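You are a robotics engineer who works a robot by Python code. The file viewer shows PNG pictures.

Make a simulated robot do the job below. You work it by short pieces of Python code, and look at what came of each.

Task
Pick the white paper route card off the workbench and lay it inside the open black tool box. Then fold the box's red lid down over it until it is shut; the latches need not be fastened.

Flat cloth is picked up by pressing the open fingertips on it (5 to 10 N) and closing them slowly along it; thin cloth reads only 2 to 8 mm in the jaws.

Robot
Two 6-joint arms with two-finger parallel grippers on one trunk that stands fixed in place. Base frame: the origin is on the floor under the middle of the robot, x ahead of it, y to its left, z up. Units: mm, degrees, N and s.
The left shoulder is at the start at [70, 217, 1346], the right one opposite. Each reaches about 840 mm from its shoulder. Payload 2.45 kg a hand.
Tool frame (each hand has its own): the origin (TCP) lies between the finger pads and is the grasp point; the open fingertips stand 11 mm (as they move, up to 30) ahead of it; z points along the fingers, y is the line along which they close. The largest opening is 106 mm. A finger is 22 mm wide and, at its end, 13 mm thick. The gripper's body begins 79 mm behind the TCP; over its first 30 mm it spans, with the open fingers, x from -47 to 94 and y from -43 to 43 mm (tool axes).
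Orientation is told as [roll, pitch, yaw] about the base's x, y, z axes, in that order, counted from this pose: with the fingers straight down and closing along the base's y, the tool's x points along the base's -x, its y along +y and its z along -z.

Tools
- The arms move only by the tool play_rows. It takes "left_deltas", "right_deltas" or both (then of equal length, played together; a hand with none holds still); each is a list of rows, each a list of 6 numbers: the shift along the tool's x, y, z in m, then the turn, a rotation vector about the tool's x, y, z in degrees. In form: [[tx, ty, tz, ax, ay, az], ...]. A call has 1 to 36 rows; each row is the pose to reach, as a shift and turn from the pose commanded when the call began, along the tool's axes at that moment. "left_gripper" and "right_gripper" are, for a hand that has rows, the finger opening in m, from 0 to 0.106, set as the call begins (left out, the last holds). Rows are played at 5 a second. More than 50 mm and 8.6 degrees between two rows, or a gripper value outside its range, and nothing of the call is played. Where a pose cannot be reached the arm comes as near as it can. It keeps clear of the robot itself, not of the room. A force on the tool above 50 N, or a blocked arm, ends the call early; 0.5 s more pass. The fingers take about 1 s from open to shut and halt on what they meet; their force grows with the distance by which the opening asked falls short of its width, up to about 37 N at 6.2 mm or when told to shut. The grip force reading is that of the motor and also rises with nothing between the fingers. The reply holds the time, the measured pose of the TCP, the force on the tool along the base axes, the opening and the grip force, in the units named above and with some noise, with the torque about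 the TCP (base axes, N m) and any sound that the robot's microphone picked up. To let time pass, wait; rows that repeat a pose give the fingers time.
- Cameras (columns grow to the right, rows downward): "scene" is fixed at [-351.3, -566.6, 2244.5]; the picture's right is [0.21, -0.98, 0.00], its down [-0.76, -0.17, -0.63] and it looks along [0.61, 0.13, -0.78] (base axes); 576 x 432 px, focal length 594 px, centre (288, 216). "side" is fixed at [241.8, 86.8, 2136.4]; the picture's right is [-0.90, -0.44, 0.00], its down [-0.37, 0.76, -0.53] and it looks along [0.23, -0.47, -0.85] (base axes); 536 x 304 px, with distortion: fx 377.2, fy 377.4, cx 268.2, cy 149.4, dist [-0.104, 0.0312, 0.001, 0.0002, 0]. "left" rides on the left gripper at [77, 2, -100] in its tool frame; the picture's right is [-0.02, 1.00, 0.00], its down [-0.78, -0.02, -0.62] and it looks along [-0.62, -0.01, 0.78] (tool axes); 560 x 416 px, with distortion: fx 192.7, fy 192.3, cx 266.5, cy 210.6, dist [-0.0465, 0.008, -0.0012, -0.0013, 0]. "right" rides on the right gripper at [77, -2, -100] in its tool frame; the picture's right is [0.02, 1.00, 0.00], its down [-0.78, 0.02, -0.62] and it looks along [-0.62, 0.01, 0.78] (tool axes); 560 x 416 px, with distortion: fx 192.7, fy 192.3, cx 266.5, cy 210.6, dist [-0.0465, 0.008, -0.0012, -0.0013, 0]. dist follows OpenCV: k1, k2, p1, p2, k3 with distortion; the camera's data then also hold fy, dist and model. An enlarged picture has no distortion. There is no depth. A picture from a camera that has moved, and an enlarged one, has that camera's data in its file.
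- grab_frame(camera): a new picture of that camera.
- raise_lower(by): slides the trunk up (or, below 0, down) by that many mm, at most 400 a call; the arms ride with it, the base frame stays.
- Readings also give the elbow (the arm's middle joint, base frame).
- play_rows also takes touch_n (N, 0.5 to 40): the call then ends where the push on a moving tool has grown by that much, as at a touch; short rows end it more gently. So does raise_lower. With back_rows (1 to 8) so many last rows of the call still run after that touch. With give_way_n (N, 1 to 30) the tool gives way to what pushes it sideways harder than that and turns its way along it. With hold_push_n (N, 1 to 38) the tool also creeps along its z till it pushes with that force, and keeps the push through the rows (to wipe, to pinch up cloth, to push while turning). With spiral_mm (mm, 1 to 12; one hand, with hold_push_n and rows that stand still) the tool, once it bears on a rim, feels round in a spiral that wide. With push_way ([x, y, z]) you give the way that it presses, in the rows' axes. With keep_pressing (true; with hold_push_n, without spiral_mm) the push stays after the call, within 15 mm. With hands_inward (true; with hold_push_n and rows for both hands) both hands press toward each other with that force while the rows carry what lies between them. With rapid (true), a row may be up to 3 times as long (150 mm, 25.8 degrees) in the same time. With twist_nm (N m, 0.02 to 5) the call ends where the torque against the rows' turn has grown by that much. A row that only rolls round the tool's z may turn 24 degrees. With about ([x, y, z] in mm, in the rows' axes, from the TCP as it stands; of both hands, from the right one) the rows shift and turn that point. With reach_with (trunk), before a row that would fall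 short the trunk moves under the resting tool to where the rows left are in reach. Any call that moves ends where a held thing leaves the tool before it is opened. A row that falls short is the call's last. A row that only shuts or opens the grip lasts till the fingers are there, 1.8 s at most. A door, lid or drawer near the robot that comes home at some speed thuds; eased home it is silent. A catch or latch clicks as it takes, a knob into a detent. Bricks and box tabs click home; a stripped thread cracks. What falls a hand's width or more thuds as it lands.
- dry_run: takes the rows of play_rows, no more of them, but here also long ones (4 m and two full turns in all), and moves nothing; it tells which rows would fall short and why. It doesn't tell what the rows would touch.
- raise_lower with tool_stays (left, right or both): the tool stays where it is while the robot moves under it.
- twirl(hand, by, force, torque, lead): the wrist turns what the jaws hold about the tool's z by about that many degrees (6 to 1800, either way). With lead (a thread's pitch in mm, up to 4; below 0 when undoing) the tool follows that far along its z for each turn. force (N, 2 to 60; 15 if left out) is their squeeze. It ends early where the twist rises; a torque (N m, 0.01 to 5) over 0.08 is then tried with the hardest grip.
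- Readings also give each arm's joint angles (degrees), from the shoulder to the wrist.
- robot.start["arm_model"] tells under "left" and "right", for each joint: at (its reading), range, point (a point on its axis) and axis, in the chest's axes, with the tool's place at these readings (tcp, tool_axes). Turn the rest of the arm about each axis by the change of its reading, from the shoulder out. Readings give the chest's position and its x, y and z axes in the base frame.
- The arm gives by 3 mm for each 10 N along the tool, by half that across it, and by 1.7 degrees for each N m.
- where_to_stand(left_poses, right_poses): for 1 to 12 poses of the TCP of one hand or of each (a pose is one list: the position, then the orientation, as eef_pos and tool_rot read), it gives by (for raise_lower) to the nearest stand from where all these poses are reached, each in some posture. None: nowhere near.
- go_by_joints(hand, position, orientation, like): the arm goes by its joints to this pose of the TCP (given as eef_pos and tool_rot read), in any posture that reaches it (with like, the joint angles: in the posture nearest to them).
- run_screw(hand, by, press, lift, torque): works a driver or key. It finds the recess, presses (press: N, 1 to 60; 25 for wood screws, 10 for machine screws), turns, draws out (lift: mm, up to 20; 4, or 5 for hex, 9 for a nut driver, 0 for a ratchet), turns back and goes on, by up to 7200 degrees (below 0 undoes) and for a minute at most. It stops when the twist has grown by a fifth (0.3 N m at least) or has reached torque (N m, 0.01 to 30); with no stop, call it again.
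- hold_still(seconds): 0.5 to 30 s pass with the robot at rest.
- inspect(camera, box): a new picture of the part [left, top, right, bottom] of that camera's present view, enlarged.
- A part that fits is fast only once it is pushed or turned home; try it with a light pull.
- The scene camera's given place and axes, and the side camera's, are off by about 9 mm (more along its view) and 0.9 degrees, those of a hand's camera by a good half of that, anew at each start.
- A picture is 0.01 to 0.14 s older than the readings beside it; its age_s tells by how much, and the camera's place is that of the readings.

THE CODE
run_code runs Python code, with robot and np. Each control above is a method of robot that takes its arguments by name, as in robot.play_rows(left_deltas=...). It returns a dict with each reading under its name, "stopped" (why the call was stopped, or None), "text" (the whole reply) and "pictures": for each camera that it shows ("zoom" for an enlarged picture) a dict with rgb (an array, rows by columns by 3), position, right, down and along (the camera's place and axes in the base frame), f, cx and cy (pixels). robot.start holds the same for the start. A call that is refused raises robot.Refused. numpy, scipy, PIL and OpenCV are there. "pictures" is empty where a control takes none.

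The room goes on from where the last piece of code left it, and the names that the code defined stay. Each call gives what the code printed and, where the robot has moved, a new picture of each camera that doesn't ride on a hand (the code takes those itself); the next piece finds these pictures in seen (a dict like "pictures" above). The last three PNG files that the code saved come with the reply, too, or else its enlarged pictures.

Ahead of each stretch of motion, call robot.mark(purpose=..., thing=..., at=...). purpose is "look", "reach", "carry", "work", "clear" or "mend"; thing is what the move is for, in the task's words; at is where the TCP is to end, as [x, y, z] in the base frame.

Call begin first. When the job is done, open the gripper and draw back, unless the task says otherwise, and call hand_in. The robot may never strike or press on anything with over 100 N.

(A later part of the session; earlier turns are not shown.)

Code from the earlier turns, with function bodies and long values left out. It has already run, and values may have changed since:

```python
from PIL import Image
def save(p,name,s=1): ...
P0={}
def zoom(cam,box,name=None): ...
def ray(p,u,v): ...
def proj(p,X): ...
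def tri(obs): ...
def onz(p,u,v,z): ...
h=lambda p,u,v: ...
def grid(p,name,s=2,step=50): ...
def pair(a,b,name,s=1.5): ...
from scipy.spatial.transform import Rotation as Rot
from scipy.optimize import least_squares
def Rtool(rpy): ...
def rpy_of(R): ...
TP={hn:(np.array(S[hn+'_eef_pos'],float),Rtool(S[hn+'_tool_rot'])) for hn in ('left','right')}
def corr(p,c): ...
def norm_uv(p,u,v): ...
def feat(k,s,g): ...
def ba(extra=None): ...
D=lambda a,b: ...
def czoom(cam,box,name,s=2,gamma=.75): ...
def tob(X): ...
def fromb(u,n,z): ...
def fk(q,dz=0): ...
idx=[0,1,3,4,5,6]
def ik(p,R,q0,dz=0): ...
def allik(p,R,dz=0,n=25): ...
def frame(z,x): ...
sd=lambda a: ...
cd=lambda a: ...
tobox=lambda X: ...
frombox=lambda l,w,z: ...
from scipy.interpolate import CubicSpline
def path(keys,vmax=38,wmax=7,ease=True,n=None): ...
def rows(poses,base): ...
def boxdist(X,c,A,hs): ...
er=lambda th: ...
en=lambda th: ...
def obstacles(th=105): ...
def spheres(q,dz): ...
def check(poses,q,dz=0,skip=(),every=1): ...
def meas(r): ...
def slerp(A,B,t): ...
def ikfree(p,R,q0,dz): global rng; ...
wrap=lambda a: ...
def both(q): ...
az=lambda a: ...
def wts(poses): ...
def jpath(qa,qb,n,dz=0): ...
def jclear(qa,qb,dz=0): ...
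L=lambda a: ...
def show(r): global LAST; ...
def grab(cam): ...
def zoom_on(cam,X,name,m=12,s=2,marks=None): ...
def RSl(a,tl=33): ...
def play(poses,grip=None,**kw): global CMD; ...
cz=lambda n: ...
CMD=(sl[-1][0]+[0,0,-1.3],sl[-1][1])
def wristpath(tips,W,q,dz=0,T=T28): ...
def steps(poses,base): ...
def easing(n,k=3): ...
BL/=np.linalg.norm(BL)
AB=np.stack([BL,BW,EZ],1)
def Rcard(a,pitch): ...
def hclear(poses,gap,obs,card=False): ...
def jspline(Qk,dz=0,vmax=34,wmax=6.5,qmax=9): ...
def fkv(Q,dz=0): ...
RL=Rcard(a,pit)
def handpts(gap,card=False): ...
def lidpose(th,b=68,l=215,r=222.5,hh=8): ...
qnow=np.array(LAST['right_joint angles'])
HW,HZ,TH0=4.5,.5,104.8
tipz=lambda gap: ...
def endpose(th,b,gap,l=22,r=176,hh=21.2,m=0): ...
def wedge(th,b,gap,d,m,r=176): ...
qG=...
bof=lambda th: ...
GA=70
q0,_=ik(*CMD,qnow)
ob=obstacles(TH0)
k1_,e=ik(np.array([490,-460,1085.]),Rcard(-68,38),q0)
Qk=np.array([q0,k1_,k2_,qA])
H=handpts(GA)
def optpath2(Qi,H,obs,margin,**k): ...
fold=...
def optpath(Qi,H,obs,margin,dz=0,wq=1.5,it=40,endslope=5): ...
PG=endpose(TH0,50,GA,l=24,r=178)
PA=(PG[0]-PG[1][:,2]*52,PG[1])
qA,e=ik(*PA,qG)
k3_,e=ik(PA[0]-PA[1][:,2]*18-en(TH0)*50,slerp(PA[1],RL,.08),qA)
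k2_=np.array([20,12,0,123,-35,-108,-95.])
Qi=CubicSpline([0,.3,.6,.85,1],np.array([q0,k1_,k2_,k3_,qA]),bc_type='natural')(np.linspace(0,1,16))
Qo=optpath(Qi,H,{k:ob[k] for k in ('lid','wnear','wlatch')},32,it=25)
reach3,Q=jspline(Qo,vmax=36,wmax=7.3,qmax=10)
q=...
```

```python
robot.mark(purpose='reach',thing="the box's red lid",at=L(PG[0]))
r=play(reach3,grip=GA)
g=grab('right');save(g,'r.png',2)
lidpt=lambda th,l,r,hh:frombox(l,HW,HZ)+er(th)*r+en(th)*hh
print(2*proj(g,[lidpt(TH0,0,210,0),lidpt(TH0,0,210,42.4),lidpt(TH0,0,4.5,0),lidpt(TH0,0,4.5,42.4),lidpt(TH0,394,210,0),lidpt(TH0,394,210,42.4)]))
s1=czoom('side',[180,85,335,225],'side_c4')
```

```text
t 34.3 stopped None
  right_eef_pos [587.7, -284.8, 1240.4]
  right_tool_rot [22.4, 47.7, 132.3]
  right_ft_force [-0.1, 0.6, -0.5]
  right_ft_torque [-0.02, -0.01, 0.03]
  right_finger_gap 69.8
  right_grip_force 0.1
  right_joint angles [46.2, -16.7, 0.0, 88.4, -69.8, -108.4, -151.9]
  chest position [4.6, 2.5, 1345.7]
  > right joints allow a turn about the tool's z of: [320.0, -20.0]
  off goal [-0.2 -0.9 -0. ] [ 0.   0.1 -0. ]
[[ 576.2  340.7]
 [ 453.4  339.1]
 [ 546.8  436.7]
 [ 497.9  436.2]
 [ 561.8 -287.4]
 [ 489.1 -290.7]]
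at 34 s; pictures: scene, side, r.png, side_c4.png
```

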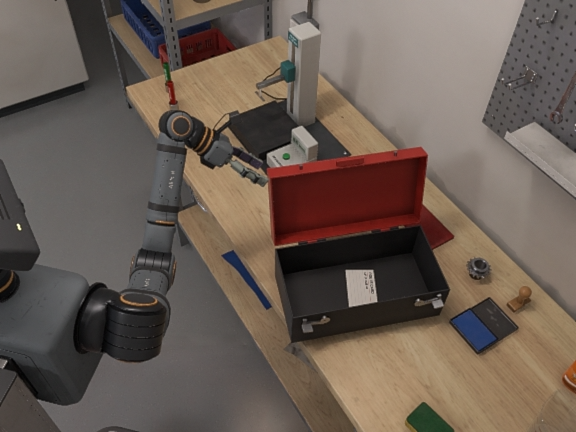

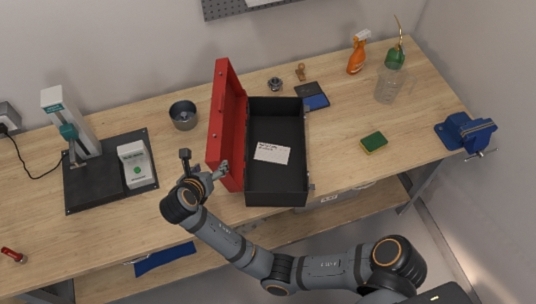

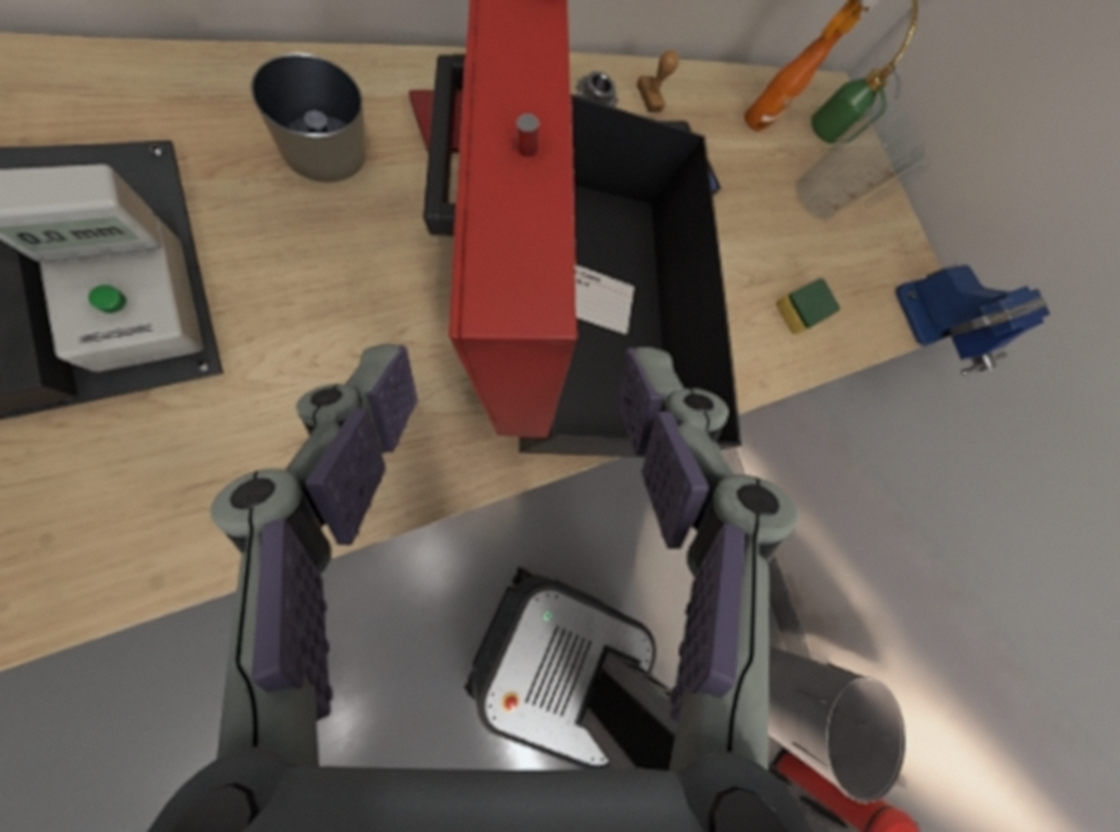

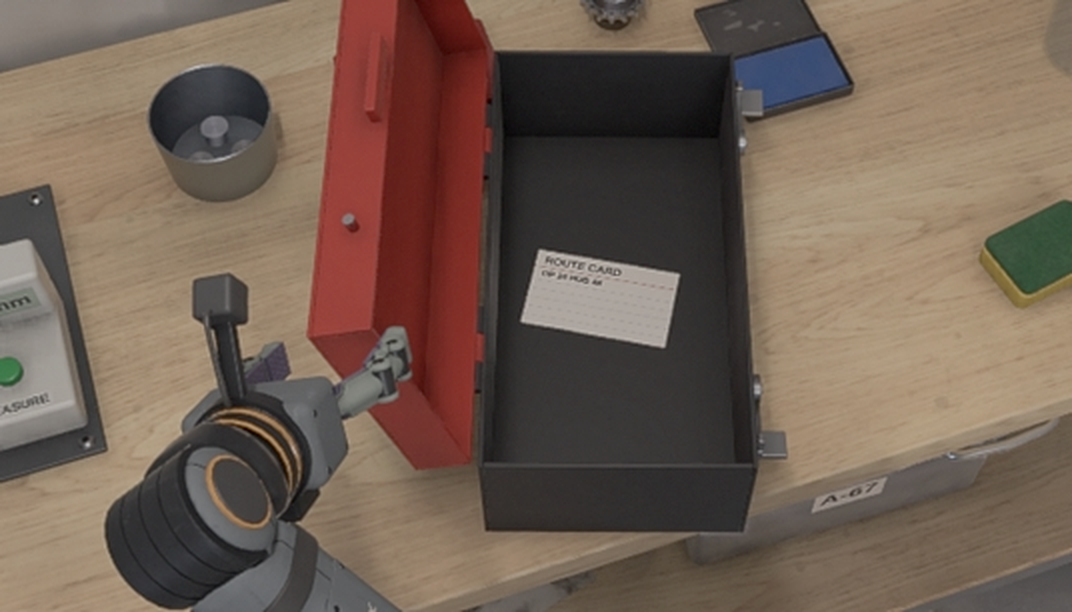

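```python
from scipy.interpolate import PchipInterpolator
bof=PchipInterpolator([15,28,45,70,90,105],[89,86,75,60,53,50])
HH=21.7
PG=endpose(TH0,50,GA,l=22,r=179.5,hh=HH)
ths=TH0+(27-TH0)*easing(22,4)
fold=[endpose(TH0,50,48,l=24,r=178,hh=HH)]+[endpose(th,float(bof(th)),48,l=24,r=178,hh=HH) for th in ths]
p0=CMD[0];ent=[(p0+(PG[0]-p0)*t,PG[1]) for t in easing(5,2)]
dr=robot.dry_run(right_deltas=rows(ent+fold,CMD))['text'];print(dr,steps(fold,PG))
hclear(fold[::3],48,{k:o for k,o in ob.items() if k!='lid'})
if dr.startswith('every'):
    r=play(ent)
    if r['stopped'] is None and np.linalg.norm(r['right_ft_force'])<3:
        robot.mark(purpose='work',thing="the box's red lid",at=L(wedge(.5,88,76,0,36,r=178)[0]))
        r=play(fold,grip=48)
    g=grab('right');save(g,'r.png',2)
    print(2*proj(g,[lidpt(27,0,210,0),lidpt(27,0,210,43.5),frombox(0,-206,0)]))
    s1=czoom('side',[215,85,345,225],'side_c4')
    c1=czoom('scene',[255,200,460,345],'scene_c4')
```

```text
every row is in reach (np.float64(14.635668285401763), np.float64(5.351335642013637))
   wnear [170, 169, 168, 158, 141, 114, 78, 54]
   wfar [403, 403, 403, 399, 393, 384, 376, 370]
   whinge [169, 169, 167, 165, 163, 162, 160, 160]
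   wlatch [288, 277, 248, 215, 175, 135, 95, 70]
   latch [291, 280, 250, 217, 179, 138, 99, 75]
   bench [272, 281, 292, 282, 264, 238, 202, 179]
t 35.7 stopped None
  right_eef_pos [597.4, -322.0, 1209.9]
  right_tool_rot [22.3, 47.7, 132.1]
  right_ft_force [-1.0, -0.6, -0.6]
  right_ft_torque [0.02, -0.02, 0.01]
  right_finger_gap 69.8
  right_grip_force 0.1
  right_joint angles [43.8, -9.9, 0.0, 87.6, -62.3, -106.4, -149.1]
  chest position [4.5, 2.4, 1345.7]
  > right joints allow a turn about the tool's z of: [320.0, -20.0]
  off goal [ 0.2 -0.7  0.5] [ 0.1  0.  -0.2]
t 41.1 stopped None
  right_eef_pos [393.5, -411.5, 1126.8]
  right_tool_rot [-88.3, 26.9, 29.3]
  right_ft_force [-0.9, -0.1, -1.6]
  right_ft_torque [0.05, -0.03, -0.04]
  right_finger_gap 47.6
  right_grip_force 1.1
  right_joint angles [-24.7, 2.9, 0.0, 132.4, -77.1, -65.3, -47.1]
  chest position [1.2, 0.7, 1345.8]
  > right joints allow a turn about the tool's z of: [220.0, -120.0]
  off goal [-1.2 -1.5 -0.9] [-0.1 -0.1 -0.1]
[[598.4 334.8]
 [414.4 332. ]
 [914.3 412.6]]
at 41 s; pictures: scene, side, r.png, side_c4.png, scene_c4.png
```

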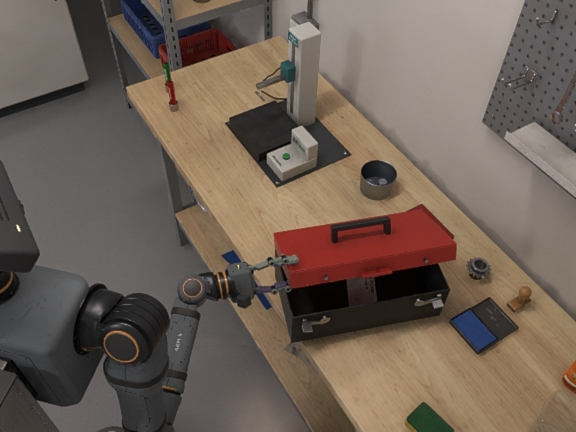

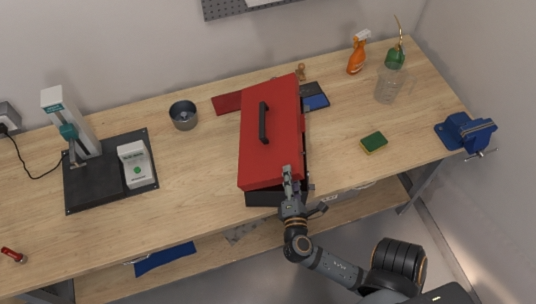

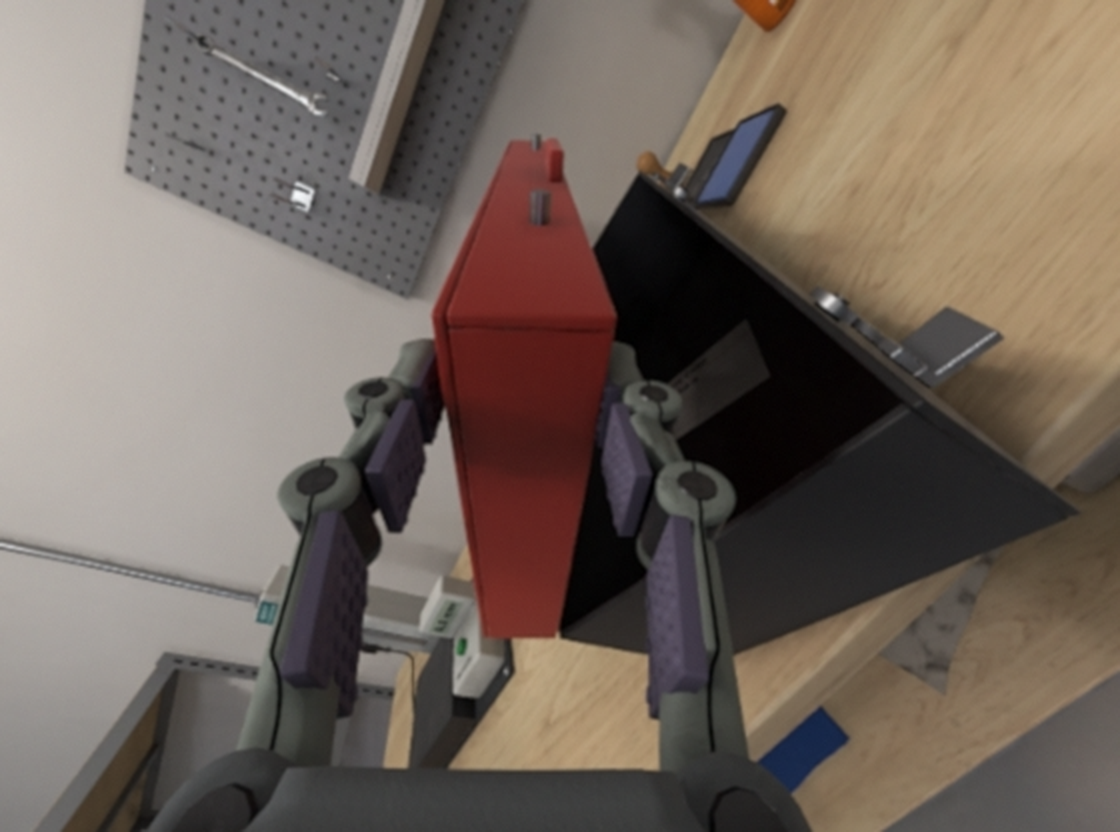

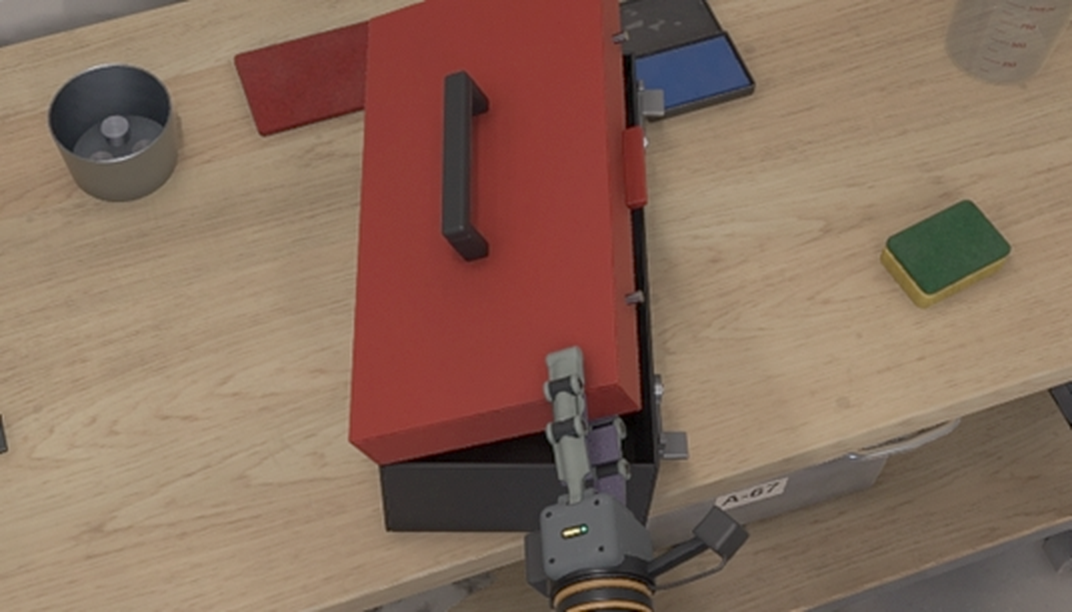

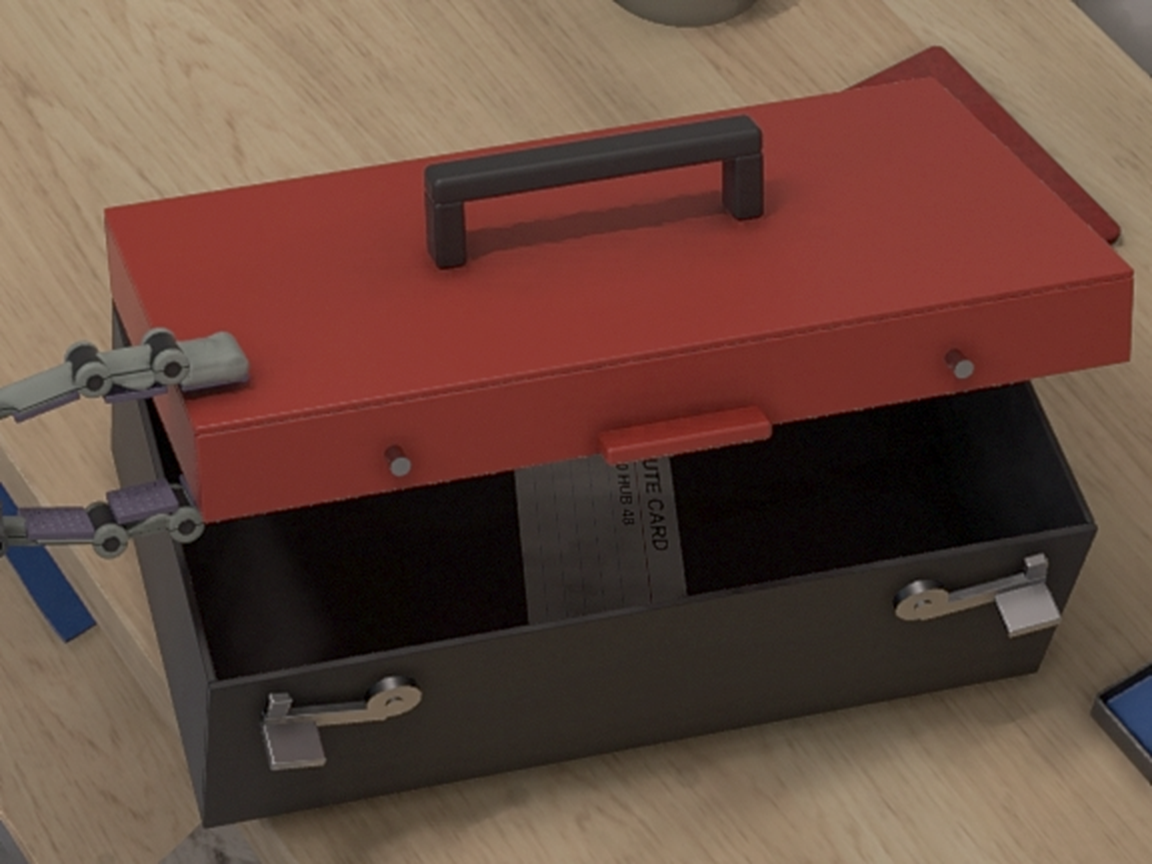

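```python
pm,Rm=meas(LAST);gap=LAST['right_finger_gap']
J1=[pm+Rm@[12.7,s*(gap/2+11.9),tipz(gap)-32.3] for s in (-1,1)]
Xs=[lidpt(26.2,0,210,0),lidpt(26.2,0,210,43.5),frombox(0,-206,0),frombox(0,0,0)]+J1
a1=zoom_on('right',Xs,'right_rim',m=12)
a2=zoom_on('scene',Xs,'scene_rim',m=6)
a3=zoom_on('side',Xs+[pm+Rm@[0,-gap/2-11,tipz(gap)]],'side_rim',m=6)
```

```text
right_rim [[482.0, 130.0], [149.0, 121.0], [1060.0, 271.0], [385.0, 691.0], [49.0, 252.0], [562.0, 259.0]]
scene_rim [[658.0, 488.0], [642.0, 309.0], [670.0, 802.0], [488.0, 62.0], [590.0, 213.0], [617.0, 507.0]]
side_rim [[926.0, 304.0], [849.0, 219.0], [988.0, 489.0], [89.0, 484.0], [747.0, 233.0], [880.0, 370.0], [680.0, 116.0]]
at 41 s; pictures: right_rim.png, scene_rim.png, side_rim.png
```

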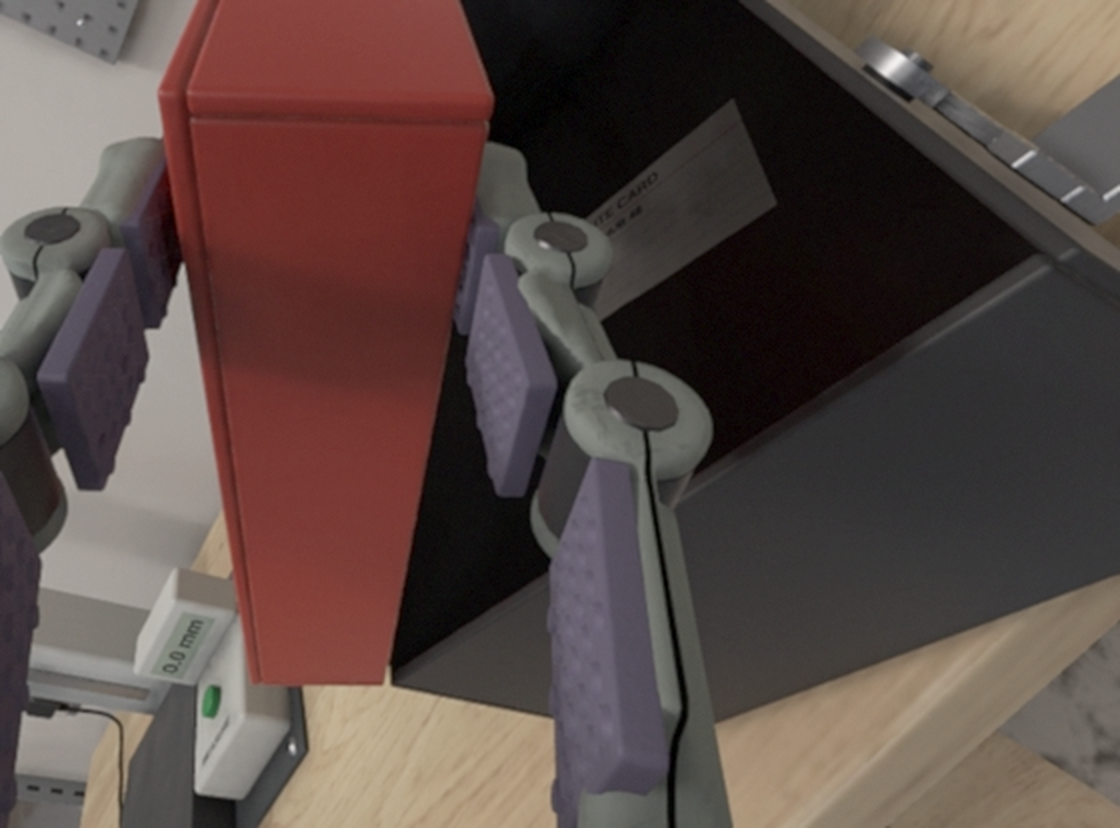

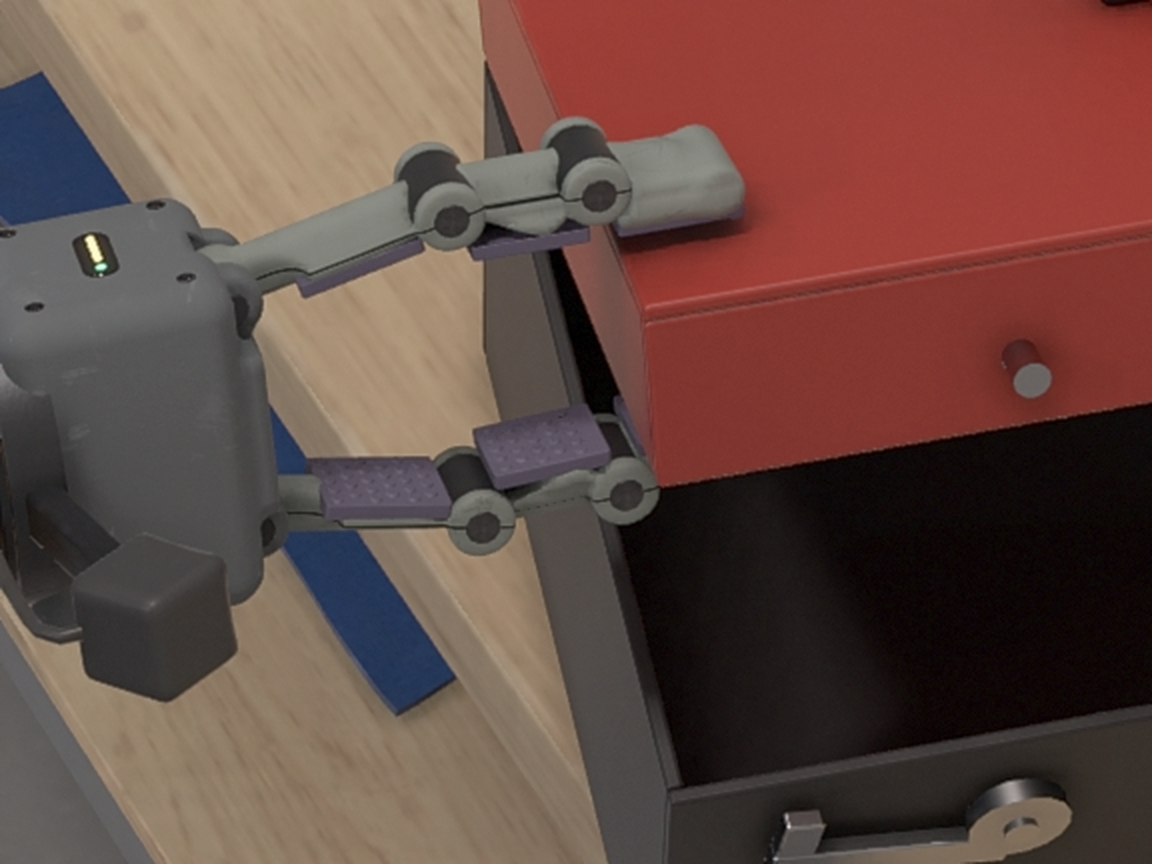

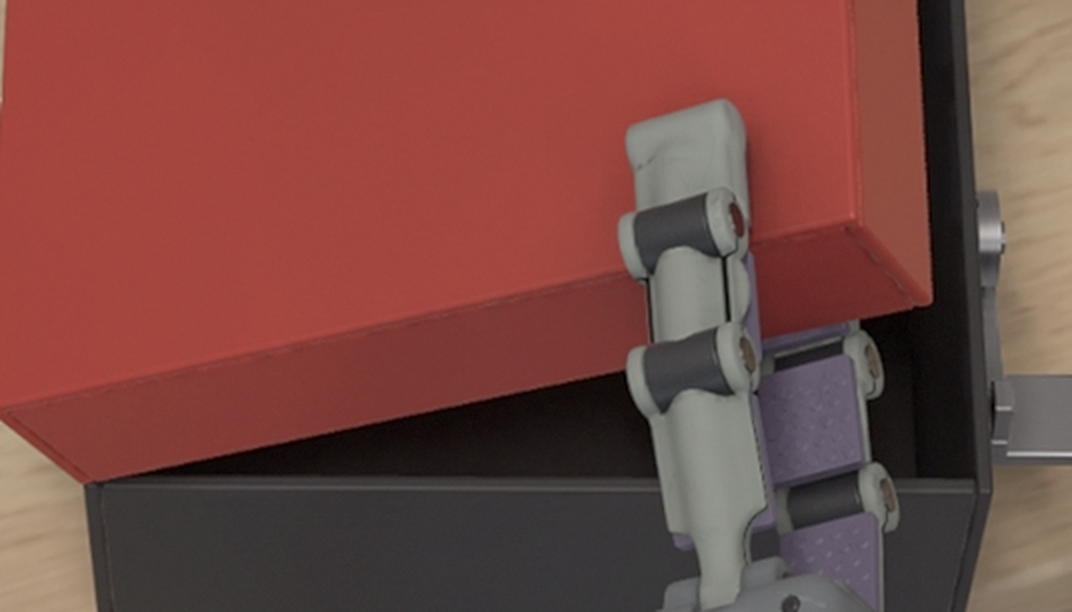

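```python
rr=robot.grab_frame(camera='right');print([k for k in rr.keys()])
def pose_now(n=6):
    Pp=[];Rr=[]
    t0,R0_=TP['right'];B=np.stack([P0['right'][k] for k in ('right','down','along')],1)
    for i in range(n):
        p=robot.grab_frame(camera='right')['pictures']['right']
        Bn=np.stack([p[k] for k in ('right','down','along')],1);R=Bn@B.T@R0_
        Pp.append(p['position']-R@[77.2,-2.1,-100]);Rr.append(R)
    return np.mean(Pp,0),Rot.from_matrix(Rr).mean().as_matrix(),np.std(Pp,0)
pn,Rn,s_=pose_now();print(pn,s_,pm,CMD[0])
for k,o in {'lid_low':[h(a1,496,101),h(a2,659,487),h(a3,932,304)],'lid_top':[h(a1,160,94),h(a2,642,306),h(a3,851,217)],'rim_c':[h(a1,1072,250),h(a2,668,802),h(a3,992,491)],'rim_h':[h(a1,391,684),h(a2,485,62),h(a3,86,486)],'J1u':[h(a1,52,229),h(a2,599,197),h(a3,737,219)],'J1l':[h(a1,561,237),h(a2,626,494),h(a3,871,358)]}.items():
    X,e=tri(o);print(k,tobox(X),e,'tool',Rn.T@(X-pn))
```

```text
['stopped', 'text', 'taken', 'pictures']
[ 392.9 -413.4 1127.2] [0. 0. 0.] [ 393.5 -411.5 1126.8] [ 394.7 -410.  1127.7]
lid_low [   0.2 -186.    94.2] [2.1 1.3 1. ] tool [30.  22.8 -1.3]
lid_top [   0.8 -165.9  132.6] [2.3 1.5 1. ] tool [ 29.6 -20.5  -0.6]
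rim_c [  -0.8 -207.8    2.9] [1.6 0.2 1.5] tool [  8.1 114.   -1. ]
rim_h [ 0.9  0.7 -2.2] [1.6 1.5 0.2] tool [-179.7   24.1   12.1]
J1u [  -3.3 -141.5  139.4] [1.9 1.3 0.8] tool [ 10.6 -37.7  -3.5]
J1l [  -3.6 -174.3   75. ] [2.2 1.4 1. ] tool [10.8 34.6 -3.9]
at 41 s; pictures: none, as the robot has not moved
```

```python
GW=76
kk=PchipInterpolator([0,.5,1],np.array([[21.8,86,21,0],[15,87,17,18],[7.2,88,10,35]]))
low=[wedge(k[0],k[1],GW,k[2],k[3],r=178) for k in kk(easing(11))]
print(steps(low,CMD));hclear(low,GW,{k:ob[k] for k in ('wnear','wlatch','latch')})
fin=[wedge(.4,88,GW,0,35,r=178)]
dr=robot.dry_run(right_deltas=rows(low+fin,CMD))['text'];print(dr)
if dr.startswith('every'):
    r=play(low,grip=GW)
    pm,Rm,_=pose_now(1);gap=LAST['right_finger_gap'];print(pm-CMD[0])
    J1=[pm+Rm@[12.7,s*(gap/2+11.9),tipz(gap)-32.3] for s in (-1,1)]
    Xs=[lidpt(7.2,0,210,0),frombox(0,-206,0),frombox(0,-120,0)]+J1+[pm+Rm@[11,gap/2,tipz(gap)]]
    a1=zoom_on('right',Xs,'right_rim',m=25)
    a2=zoom_on('scene',Xs,'scene_rim',m=10)
    a3=zoom_on('side',Xs,'side_rim',m=10)
```

```text
(np.float64(6.444262860454624), np.float64(5.534370964230696))
   wnear [39, 37, 35, 32, 29, 24, 18, 12, 7, 5, 4]
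   wlatch [52, 50, 46, 42, 39, 32, 26, 21, 18, 17, 17]
   latch [57, 55, 53, 47, 40, 34, 28, 24, 21, 21, 21]
every row is in reach
t 43.8 stopped None
  right_eef_pos [381.8, -436.5, 1085.1]
  right_tool_rot [-54.8, 7.3, 27.4]
  right_ft_force [0.7, 1.3, -2.1]
  right_ft_torque [0.03, -0.09, 0.03]
  right_finger_gap 76.2
  right_grip_force 1.2
  right_joint angles [-16.7, 41.8, 0.0, 137.1, -15.9, -107.7, -20.1]
  chest position [3.0, -0.4, 1346.2]
  > right joints allow a turn about the tool's z of: [190.0, -150.0]
  off goal [-0.4 -2.6 -0.6] [-0.1  0.1  0. ]
[-0.5 -1.9 -0.8]
right_rim [[880.0, 230.0], [1007.0, 197.0], [816.0, 630.0], [115.0, 427.0], [982.0, 439.0], [816.0, 317.0]]
scene_rim [[552.0, 623.0], [552.0, 720.0], [442.0, 274.0], [752.0, 152.0], [398.0, 559.0], [598.0, 543.0]]
side_rim [[706.0, 404.0], [705.0, 449.0], [373.0, 447.0], [610.0, 128.0], [642.0, 483.0], [627.0, 380.0]]
at 44 s; pictures: scene, side, right_rim.png, scene_rim.png, side_rim.png
```

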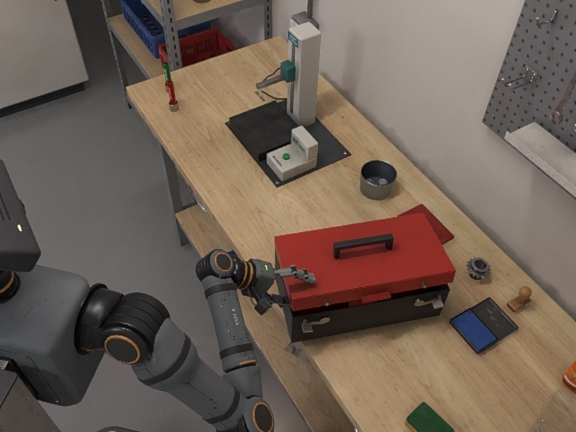

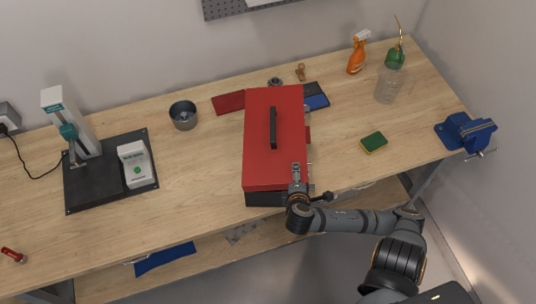

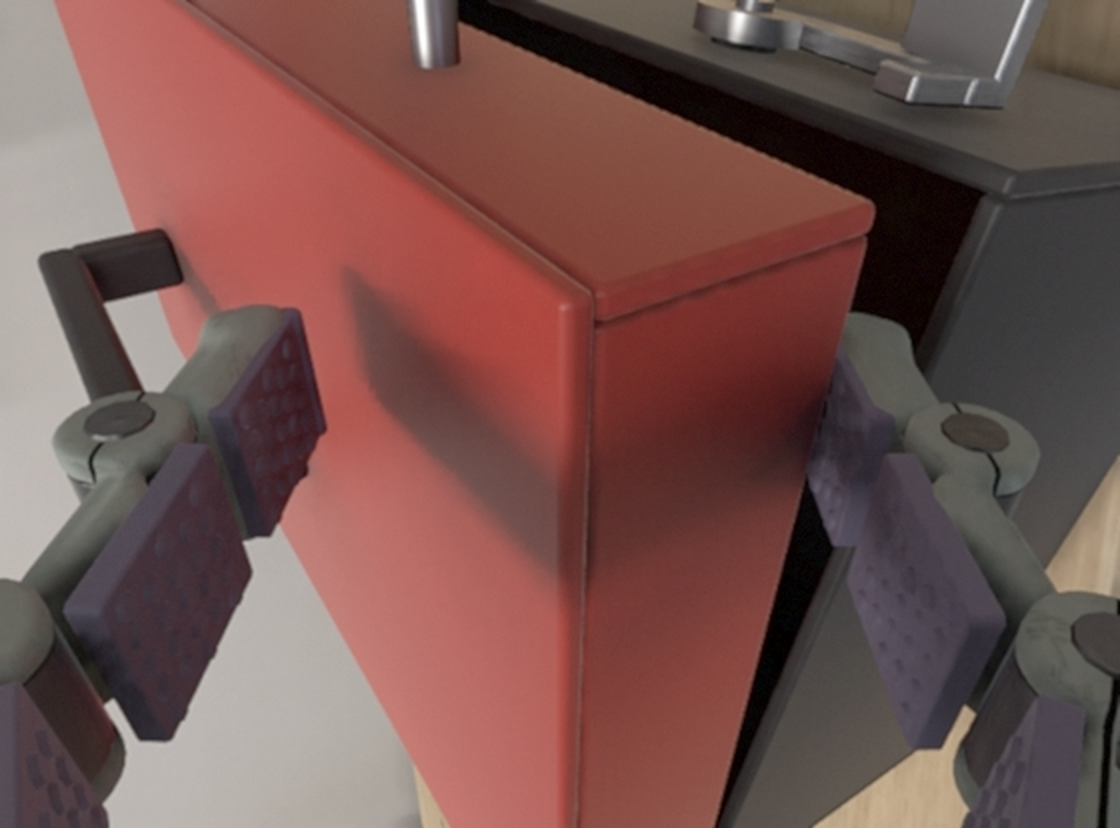

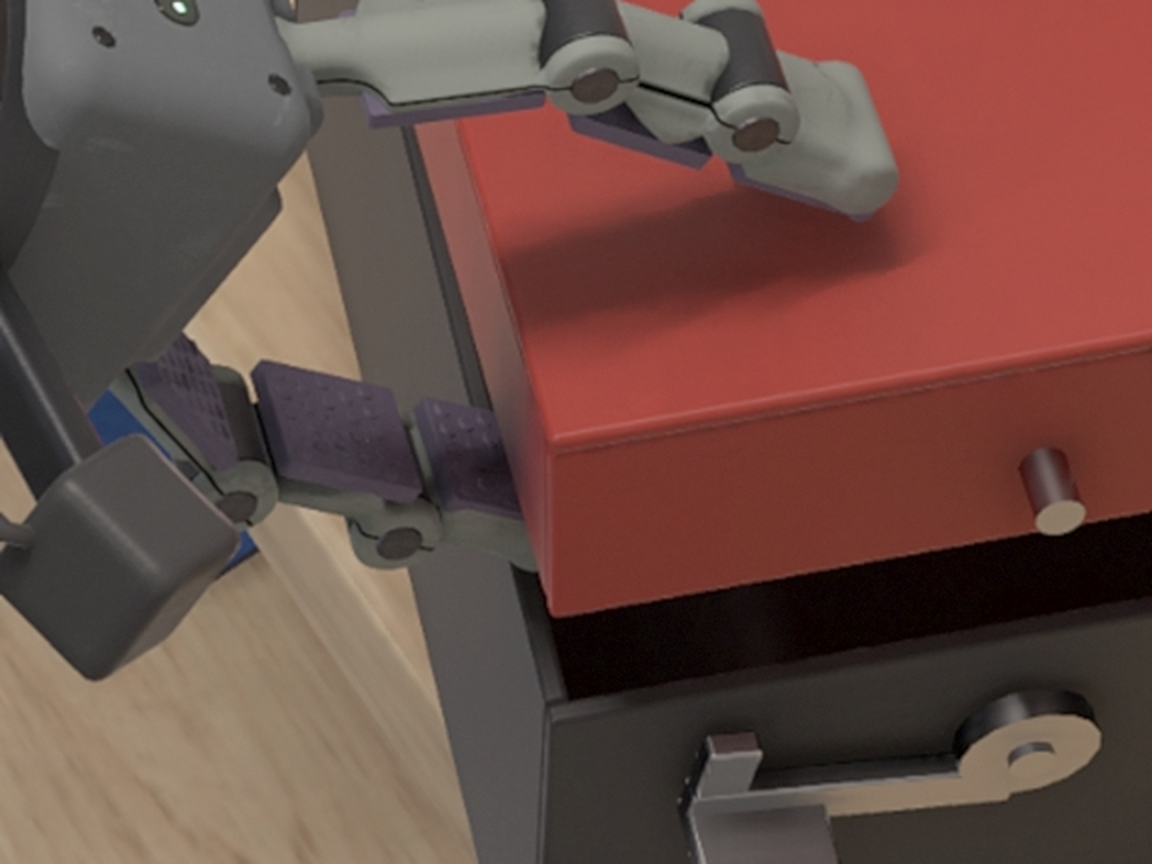

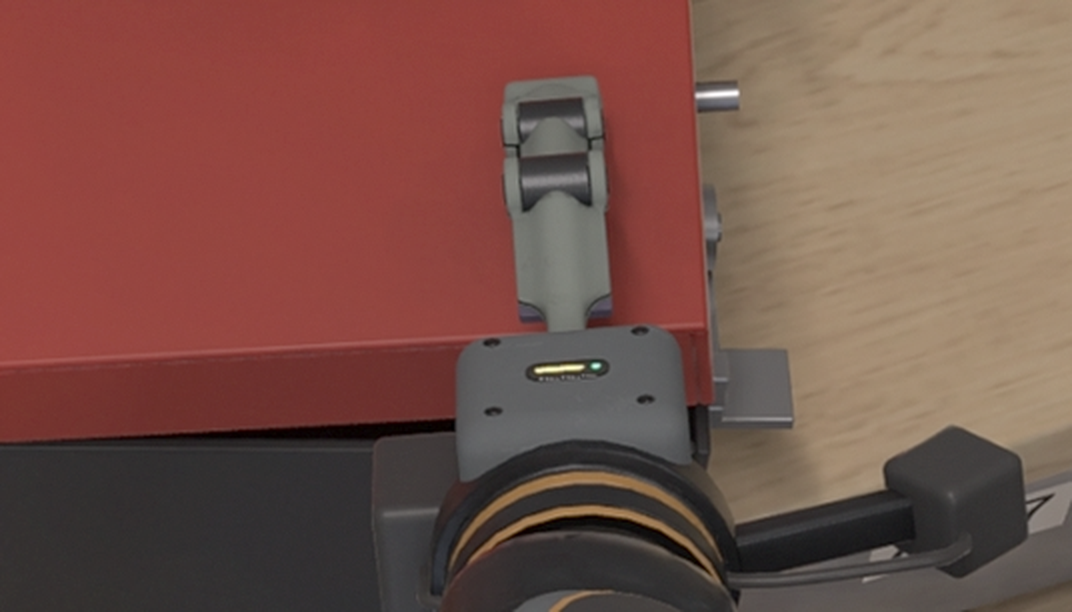

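```python
Rw=CMD[1];AP=np.array([0,GW/2,tipz(GW)]);a0=tobox(CMD[0]+Rw@AP);print(a0)
Rend=wedge(1,89,GW,0,35)[1]
kk=PchipInterpolator([0,.2,.8,1],np.array([[a0[0],a0[2]],[6,13],[-2.3,1.8],[-7,-.5]]))
ts=easing(12,2)
fin=[]
for t in ts:
    d,z=kk(t);R=slerp(Rw,Rend,min(1,t/.8));fin.append((frombox(d,a0[1]-1.5*t,z)-R@AP,R))
hclear(fin,GW,{k:ob[k] for k in ('wnear',)})
Rout=wedge(1,84,GW,0,20)[1];pout=frombox(-72,a0[1]-5,8)-Rout@AP
out=path([fin[-1],(pout,Rout)],vmax=20,wmax=4)
obc=obstacles(0);obc['lid']=(frombox(197,-103,22),AB,np.array([197,103,22.]))
hclear(out,GW,obc)
dr=robot.dry_run(right_deltas=rows(fin+out,CMD))['text'];print(dr)
if robot.dry_run(right_deltas=rows(fin,CMD))['text'].startswith('every'):
    robot.mark(purpose='work',thing="the box's red lid",at=L(fin[-1][0]))
    r=play(fin)
    save(grab('right'),'r.png',2)
    c1=czoom('scene',[255,200,460,345],'scene_c4')
```

```text
[  10.  -173.    15.9]
   wnear [4, 2, 0, 0, -1, -1, 0, 1, 0, -1, 0, 0]
   lid [6, 13, 21, 28, 39, 48, 50]
   wnear [3, 12, 25, 40, 53, 61, 63]
   wfar [352, 364, 382, 403, 420, 431, 434]
   whinge [160, 161, 163, 167, 172, 175, 176]
   wlatch [17, 20, 30, 43, 55, 62, 65]
   latch [28, 34, 46, 59, 71, 79, 81]
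   bench [111, 114, 119, 126, 134, 138, 140]
right hand would fall short: row 17, 18, 19 (row 17: the arm would meet the robot's body; short by 15.0 mm and 3.0 degrees; the last pose is in reach with the trunk moved by -450.0 mm; with reach_with the robot looks for a place from which the rows are in reach)
t 47.2 stopped None
  right_eef_pos [369.0, -422.1, 1068.2]
  right_tool_rot [-54.7, 1.1, 26.6]
  right_ft_force [0.4, -0.2, -0.8]
  right_ft_torque [0.01, 0.0, -0.01]
  right_finger_gap 76.2
  right_grip_force 0.1
  right_joint angles [-22.7, 39.5, 0.0, 139.6, -19.0, -103.3, -12.7]
  chest position [2.5, -0.1, 1346.2]
  > right joints allow a turn about the tool's z of: [180.0, -160.0]
  > heard: thud
  off goal [-0.2 -0.9 -1.5] [0.2 0.2 0.2]
at 47 s; pictures: scene, side, r.png, scene_c4.png
```

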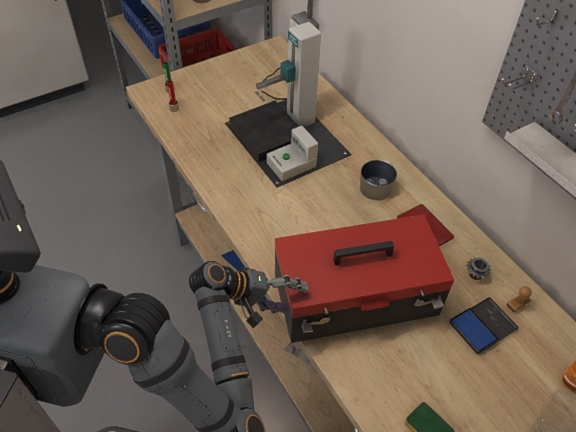

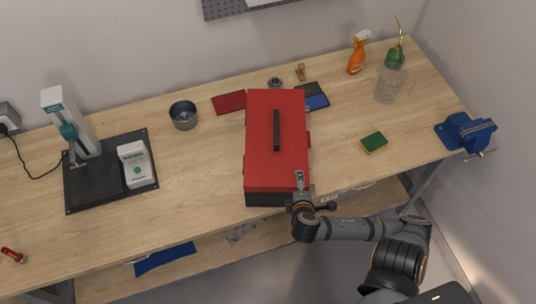

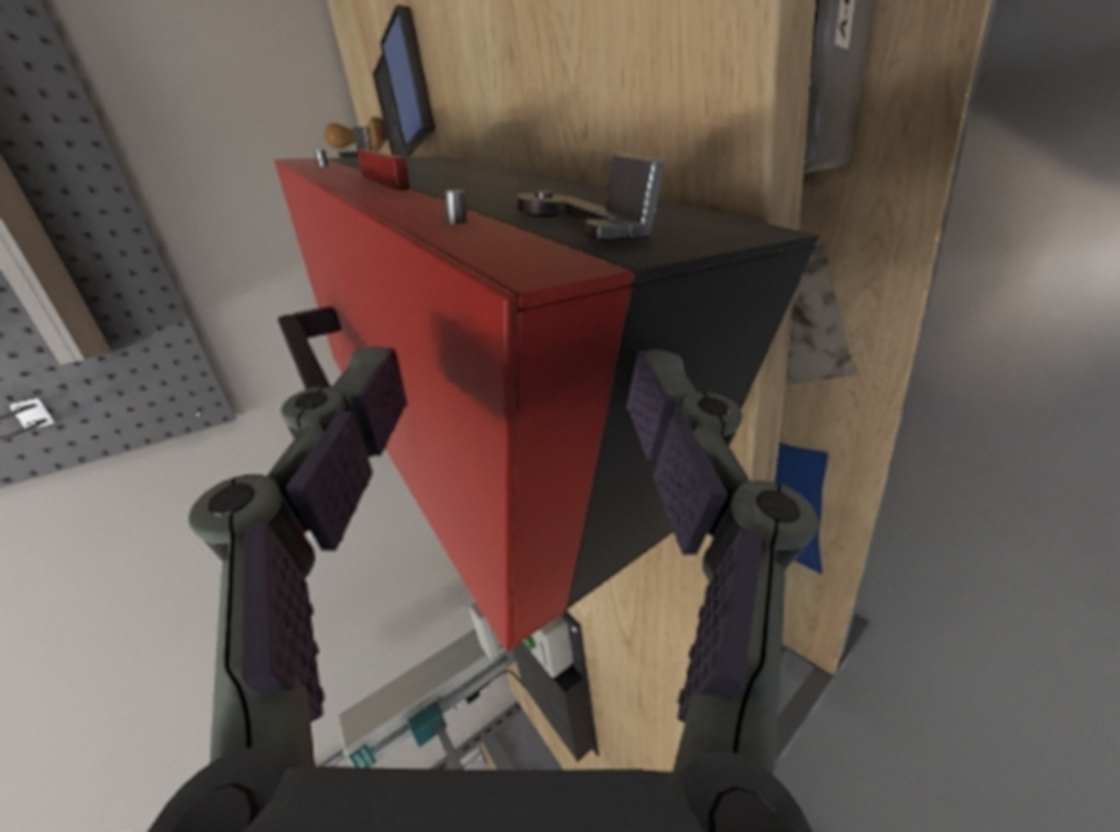

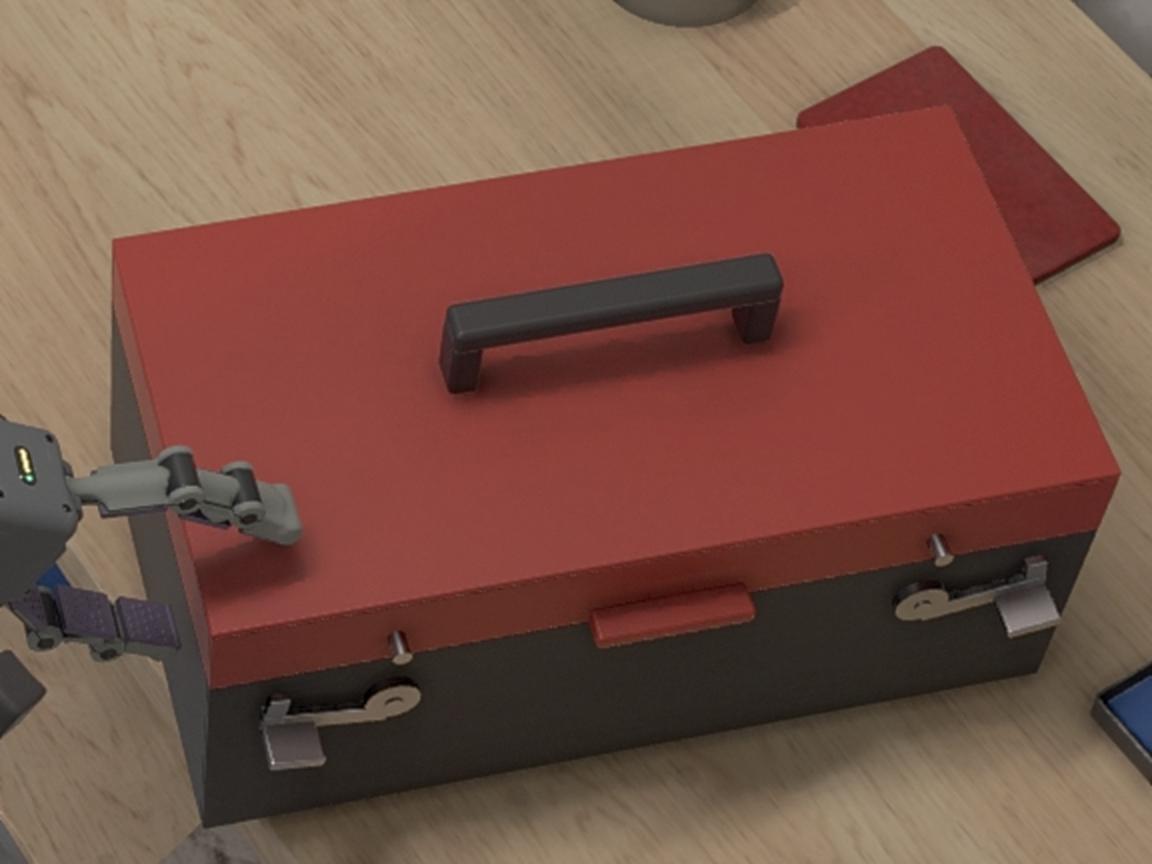

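```python
ok=None
for b,m,d,dw,z in [(62,26,-105,12,5),(58,25,-100,5,0),(65,28,-85,10,0),(66,25,-75,0,0)]:
    Rout=wedge(1,b,GW,0,m)[1];pout=frombox(d,a0[1]+dw,z)-Rout@AP
    out=path([CMD,(pout,Rout)],vmax=22,wmax=5)
    dr=robot.dry_run(right_deltas=rows(out,CMD))['text'];print(b,m,d,dr)
    cl=[min(boxdist(p+handpts(GW)@R.T,*o).min() for o in obc.values()) for p,R in out];print(np.round(cl))
    if dr.startswith('every') and min(cl)>1.5 and cl[-1]>35: ok=out;break
if ok:
    robot.mark(purpose='clear',thing="the box's red lid",at=L(ok[-1][0]))
    r=play(ok)
    a1=zoom_on('right',[frombox(0,-206,45),frombox(0,0,45),frombox(0,-206,-60),frombox(0,0,-60)],'right_end',m=15)
    a2=zoom_on('scene',[frombox(0,-206,45),frombox(394,-206,45),frombox(0,-206,-60),frombox(394,-206,-60)],'scene_end',m=8)
    now=robot.grab_frame(camera='side')['pictures']['side']['rgb']
    Image.fromarray(np.vstack([P0['side']['rgb'],now])).resize((1072,1216),Image.LANCZOS).save('cmp.png')
```

```text
62 26 -105 right hand would fall short: row 4, 5, 6, 7, 8, 9 (row 4: joint 3 at its end (1 is at the shoulder); short by 18.0 mm and 5.0 degrees; the last pose is in reach with the trunk moved by 100.0 mm; with reach_with the robot looks for a place from which the rows are in reach)
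[ 4. 12. 17. 20. 29. 45. 59. 67. 70.]
58 25 -100 right hand would fall short: row 4, 5, 6, 7, 8, 9, 10 (row 4: joint 3 at its end (1 is at the shoulder); short by 14.0 mm and 4.0 degrees; the last pose is in reach with the trunk moved by 50.0 mm; with reach_with the robot looks for a place from which the rows are in reach)
[ 3. 10. 16. 17. 20. 31. 44. 56. 63. 65.]
65 28 -85 right hand would fall short: row 4, 5, 6, 7, 8 (row 4: joint 3 at its end (1 is at the shoulder); short by 17.0 mm and 5.0 degrees; the last pose is in reach with the trunk moved by 50.0 mm; with reach_with the robot looks for a place from which the rows are in reach)
[ 4. 11. 16. 17. 25. 37. 44. 47.]
66 25 -75 right hand would fall short: row 4, 5, 6, 7, 8 (row 4: joint 3 at its end (1 is at the shoulder); short by 16.0 mm and 5.0 degrees; the last pose is in reach with the trunk moved by 50.0 mm; with reach_with the robot looks for a place from which the rows are in reach)
[ 3. 10. 16. 18. 23. 33. 39. 42.]
at 47 s; pictures: scene, side
```

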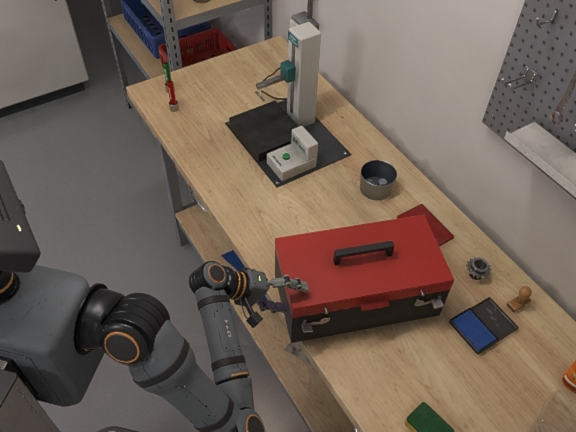

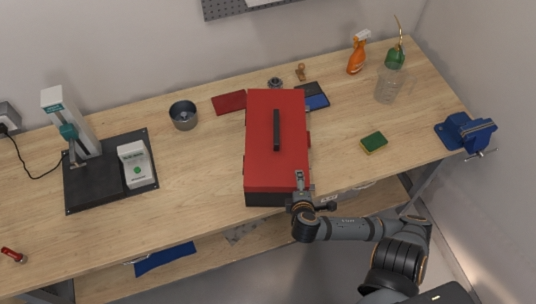

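```python
qnow=np.array(LAST['right_joint angles']);cands=[]
H106=handpts(106);H106[:,2]-=np.where(H106[:,2]>-70,14,0)
for b in (45,55,65):
  for m in (15,22,30):
    for d in (-90,-115):
      for dw in (40,70,100):
        for z in (0,25):
            Rout=wedge(1,b,GW,0,m)[1];pout=frombox(d,a0[1]+dw,z)-Rout@AP
            q,e=ik(pout,Rout,qnow);qm,em=ik((pout+CMD[0])/2,slerp(CMD[1],Rout,.5),qnow)
            if e<.5 and em<.5 and max(q[3],qm[3])<141.5 and 10<q[1]<62:
                cands.append((min(boxdist(pout+H106@Rout.T,*o).min() for o in obc.values())-.25*np.linalg.norm(pout-CMD[0]),b,m,d,dw,z,pout,Rout))
cands.sort(key=lambda c:-c[0]);ok=None
for c in cands[:6]:
    out=path([CMD,(c[6],c[7])],vmax=26,wmax=6)
    dr=robot.dry_run(right_deltas=rows(out,CMD))['text']
    cl=[min(boxdist(p+np.vstack([H106,handpts(GW)])@R.T,*o).min() for o in obc.values()) for p,R in out];print(c[:6],dr,np.round(cl))
    if dr.startswith('every') and cl[0]>1.5 and min(cl[1:])>8 and cl[-1]>35: ok=out;break
if ok:
    robot.mark(purpose='clear',thing="the box's red lid",at=L(ok[-1][0]))
    r=play(ok,grip=106)
    a1=zoom_on('right',[frombox(0,-206,45),frombox(0,0,45),frombox(0,-206,-60),frombox(0,0,-60)],'right_end',m=15)
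    a2=zoom_on('scene',[frombox(0,-206,45),frombox(394,-206,45),frombox(0,-206,-60),frombox(394,-206,-60)],'scene_end',m=8)
    now=robot.grab_frame(camera='side')['pictures']['side']['rgb']
    Image.fromarray(np.vstack([P0['side']['rgb'],now])).resize((1072,1216),Image.LANCZOS).save('cmp.png')
```

```text
at 47 s; pictures: none, as the robot has not moved
```

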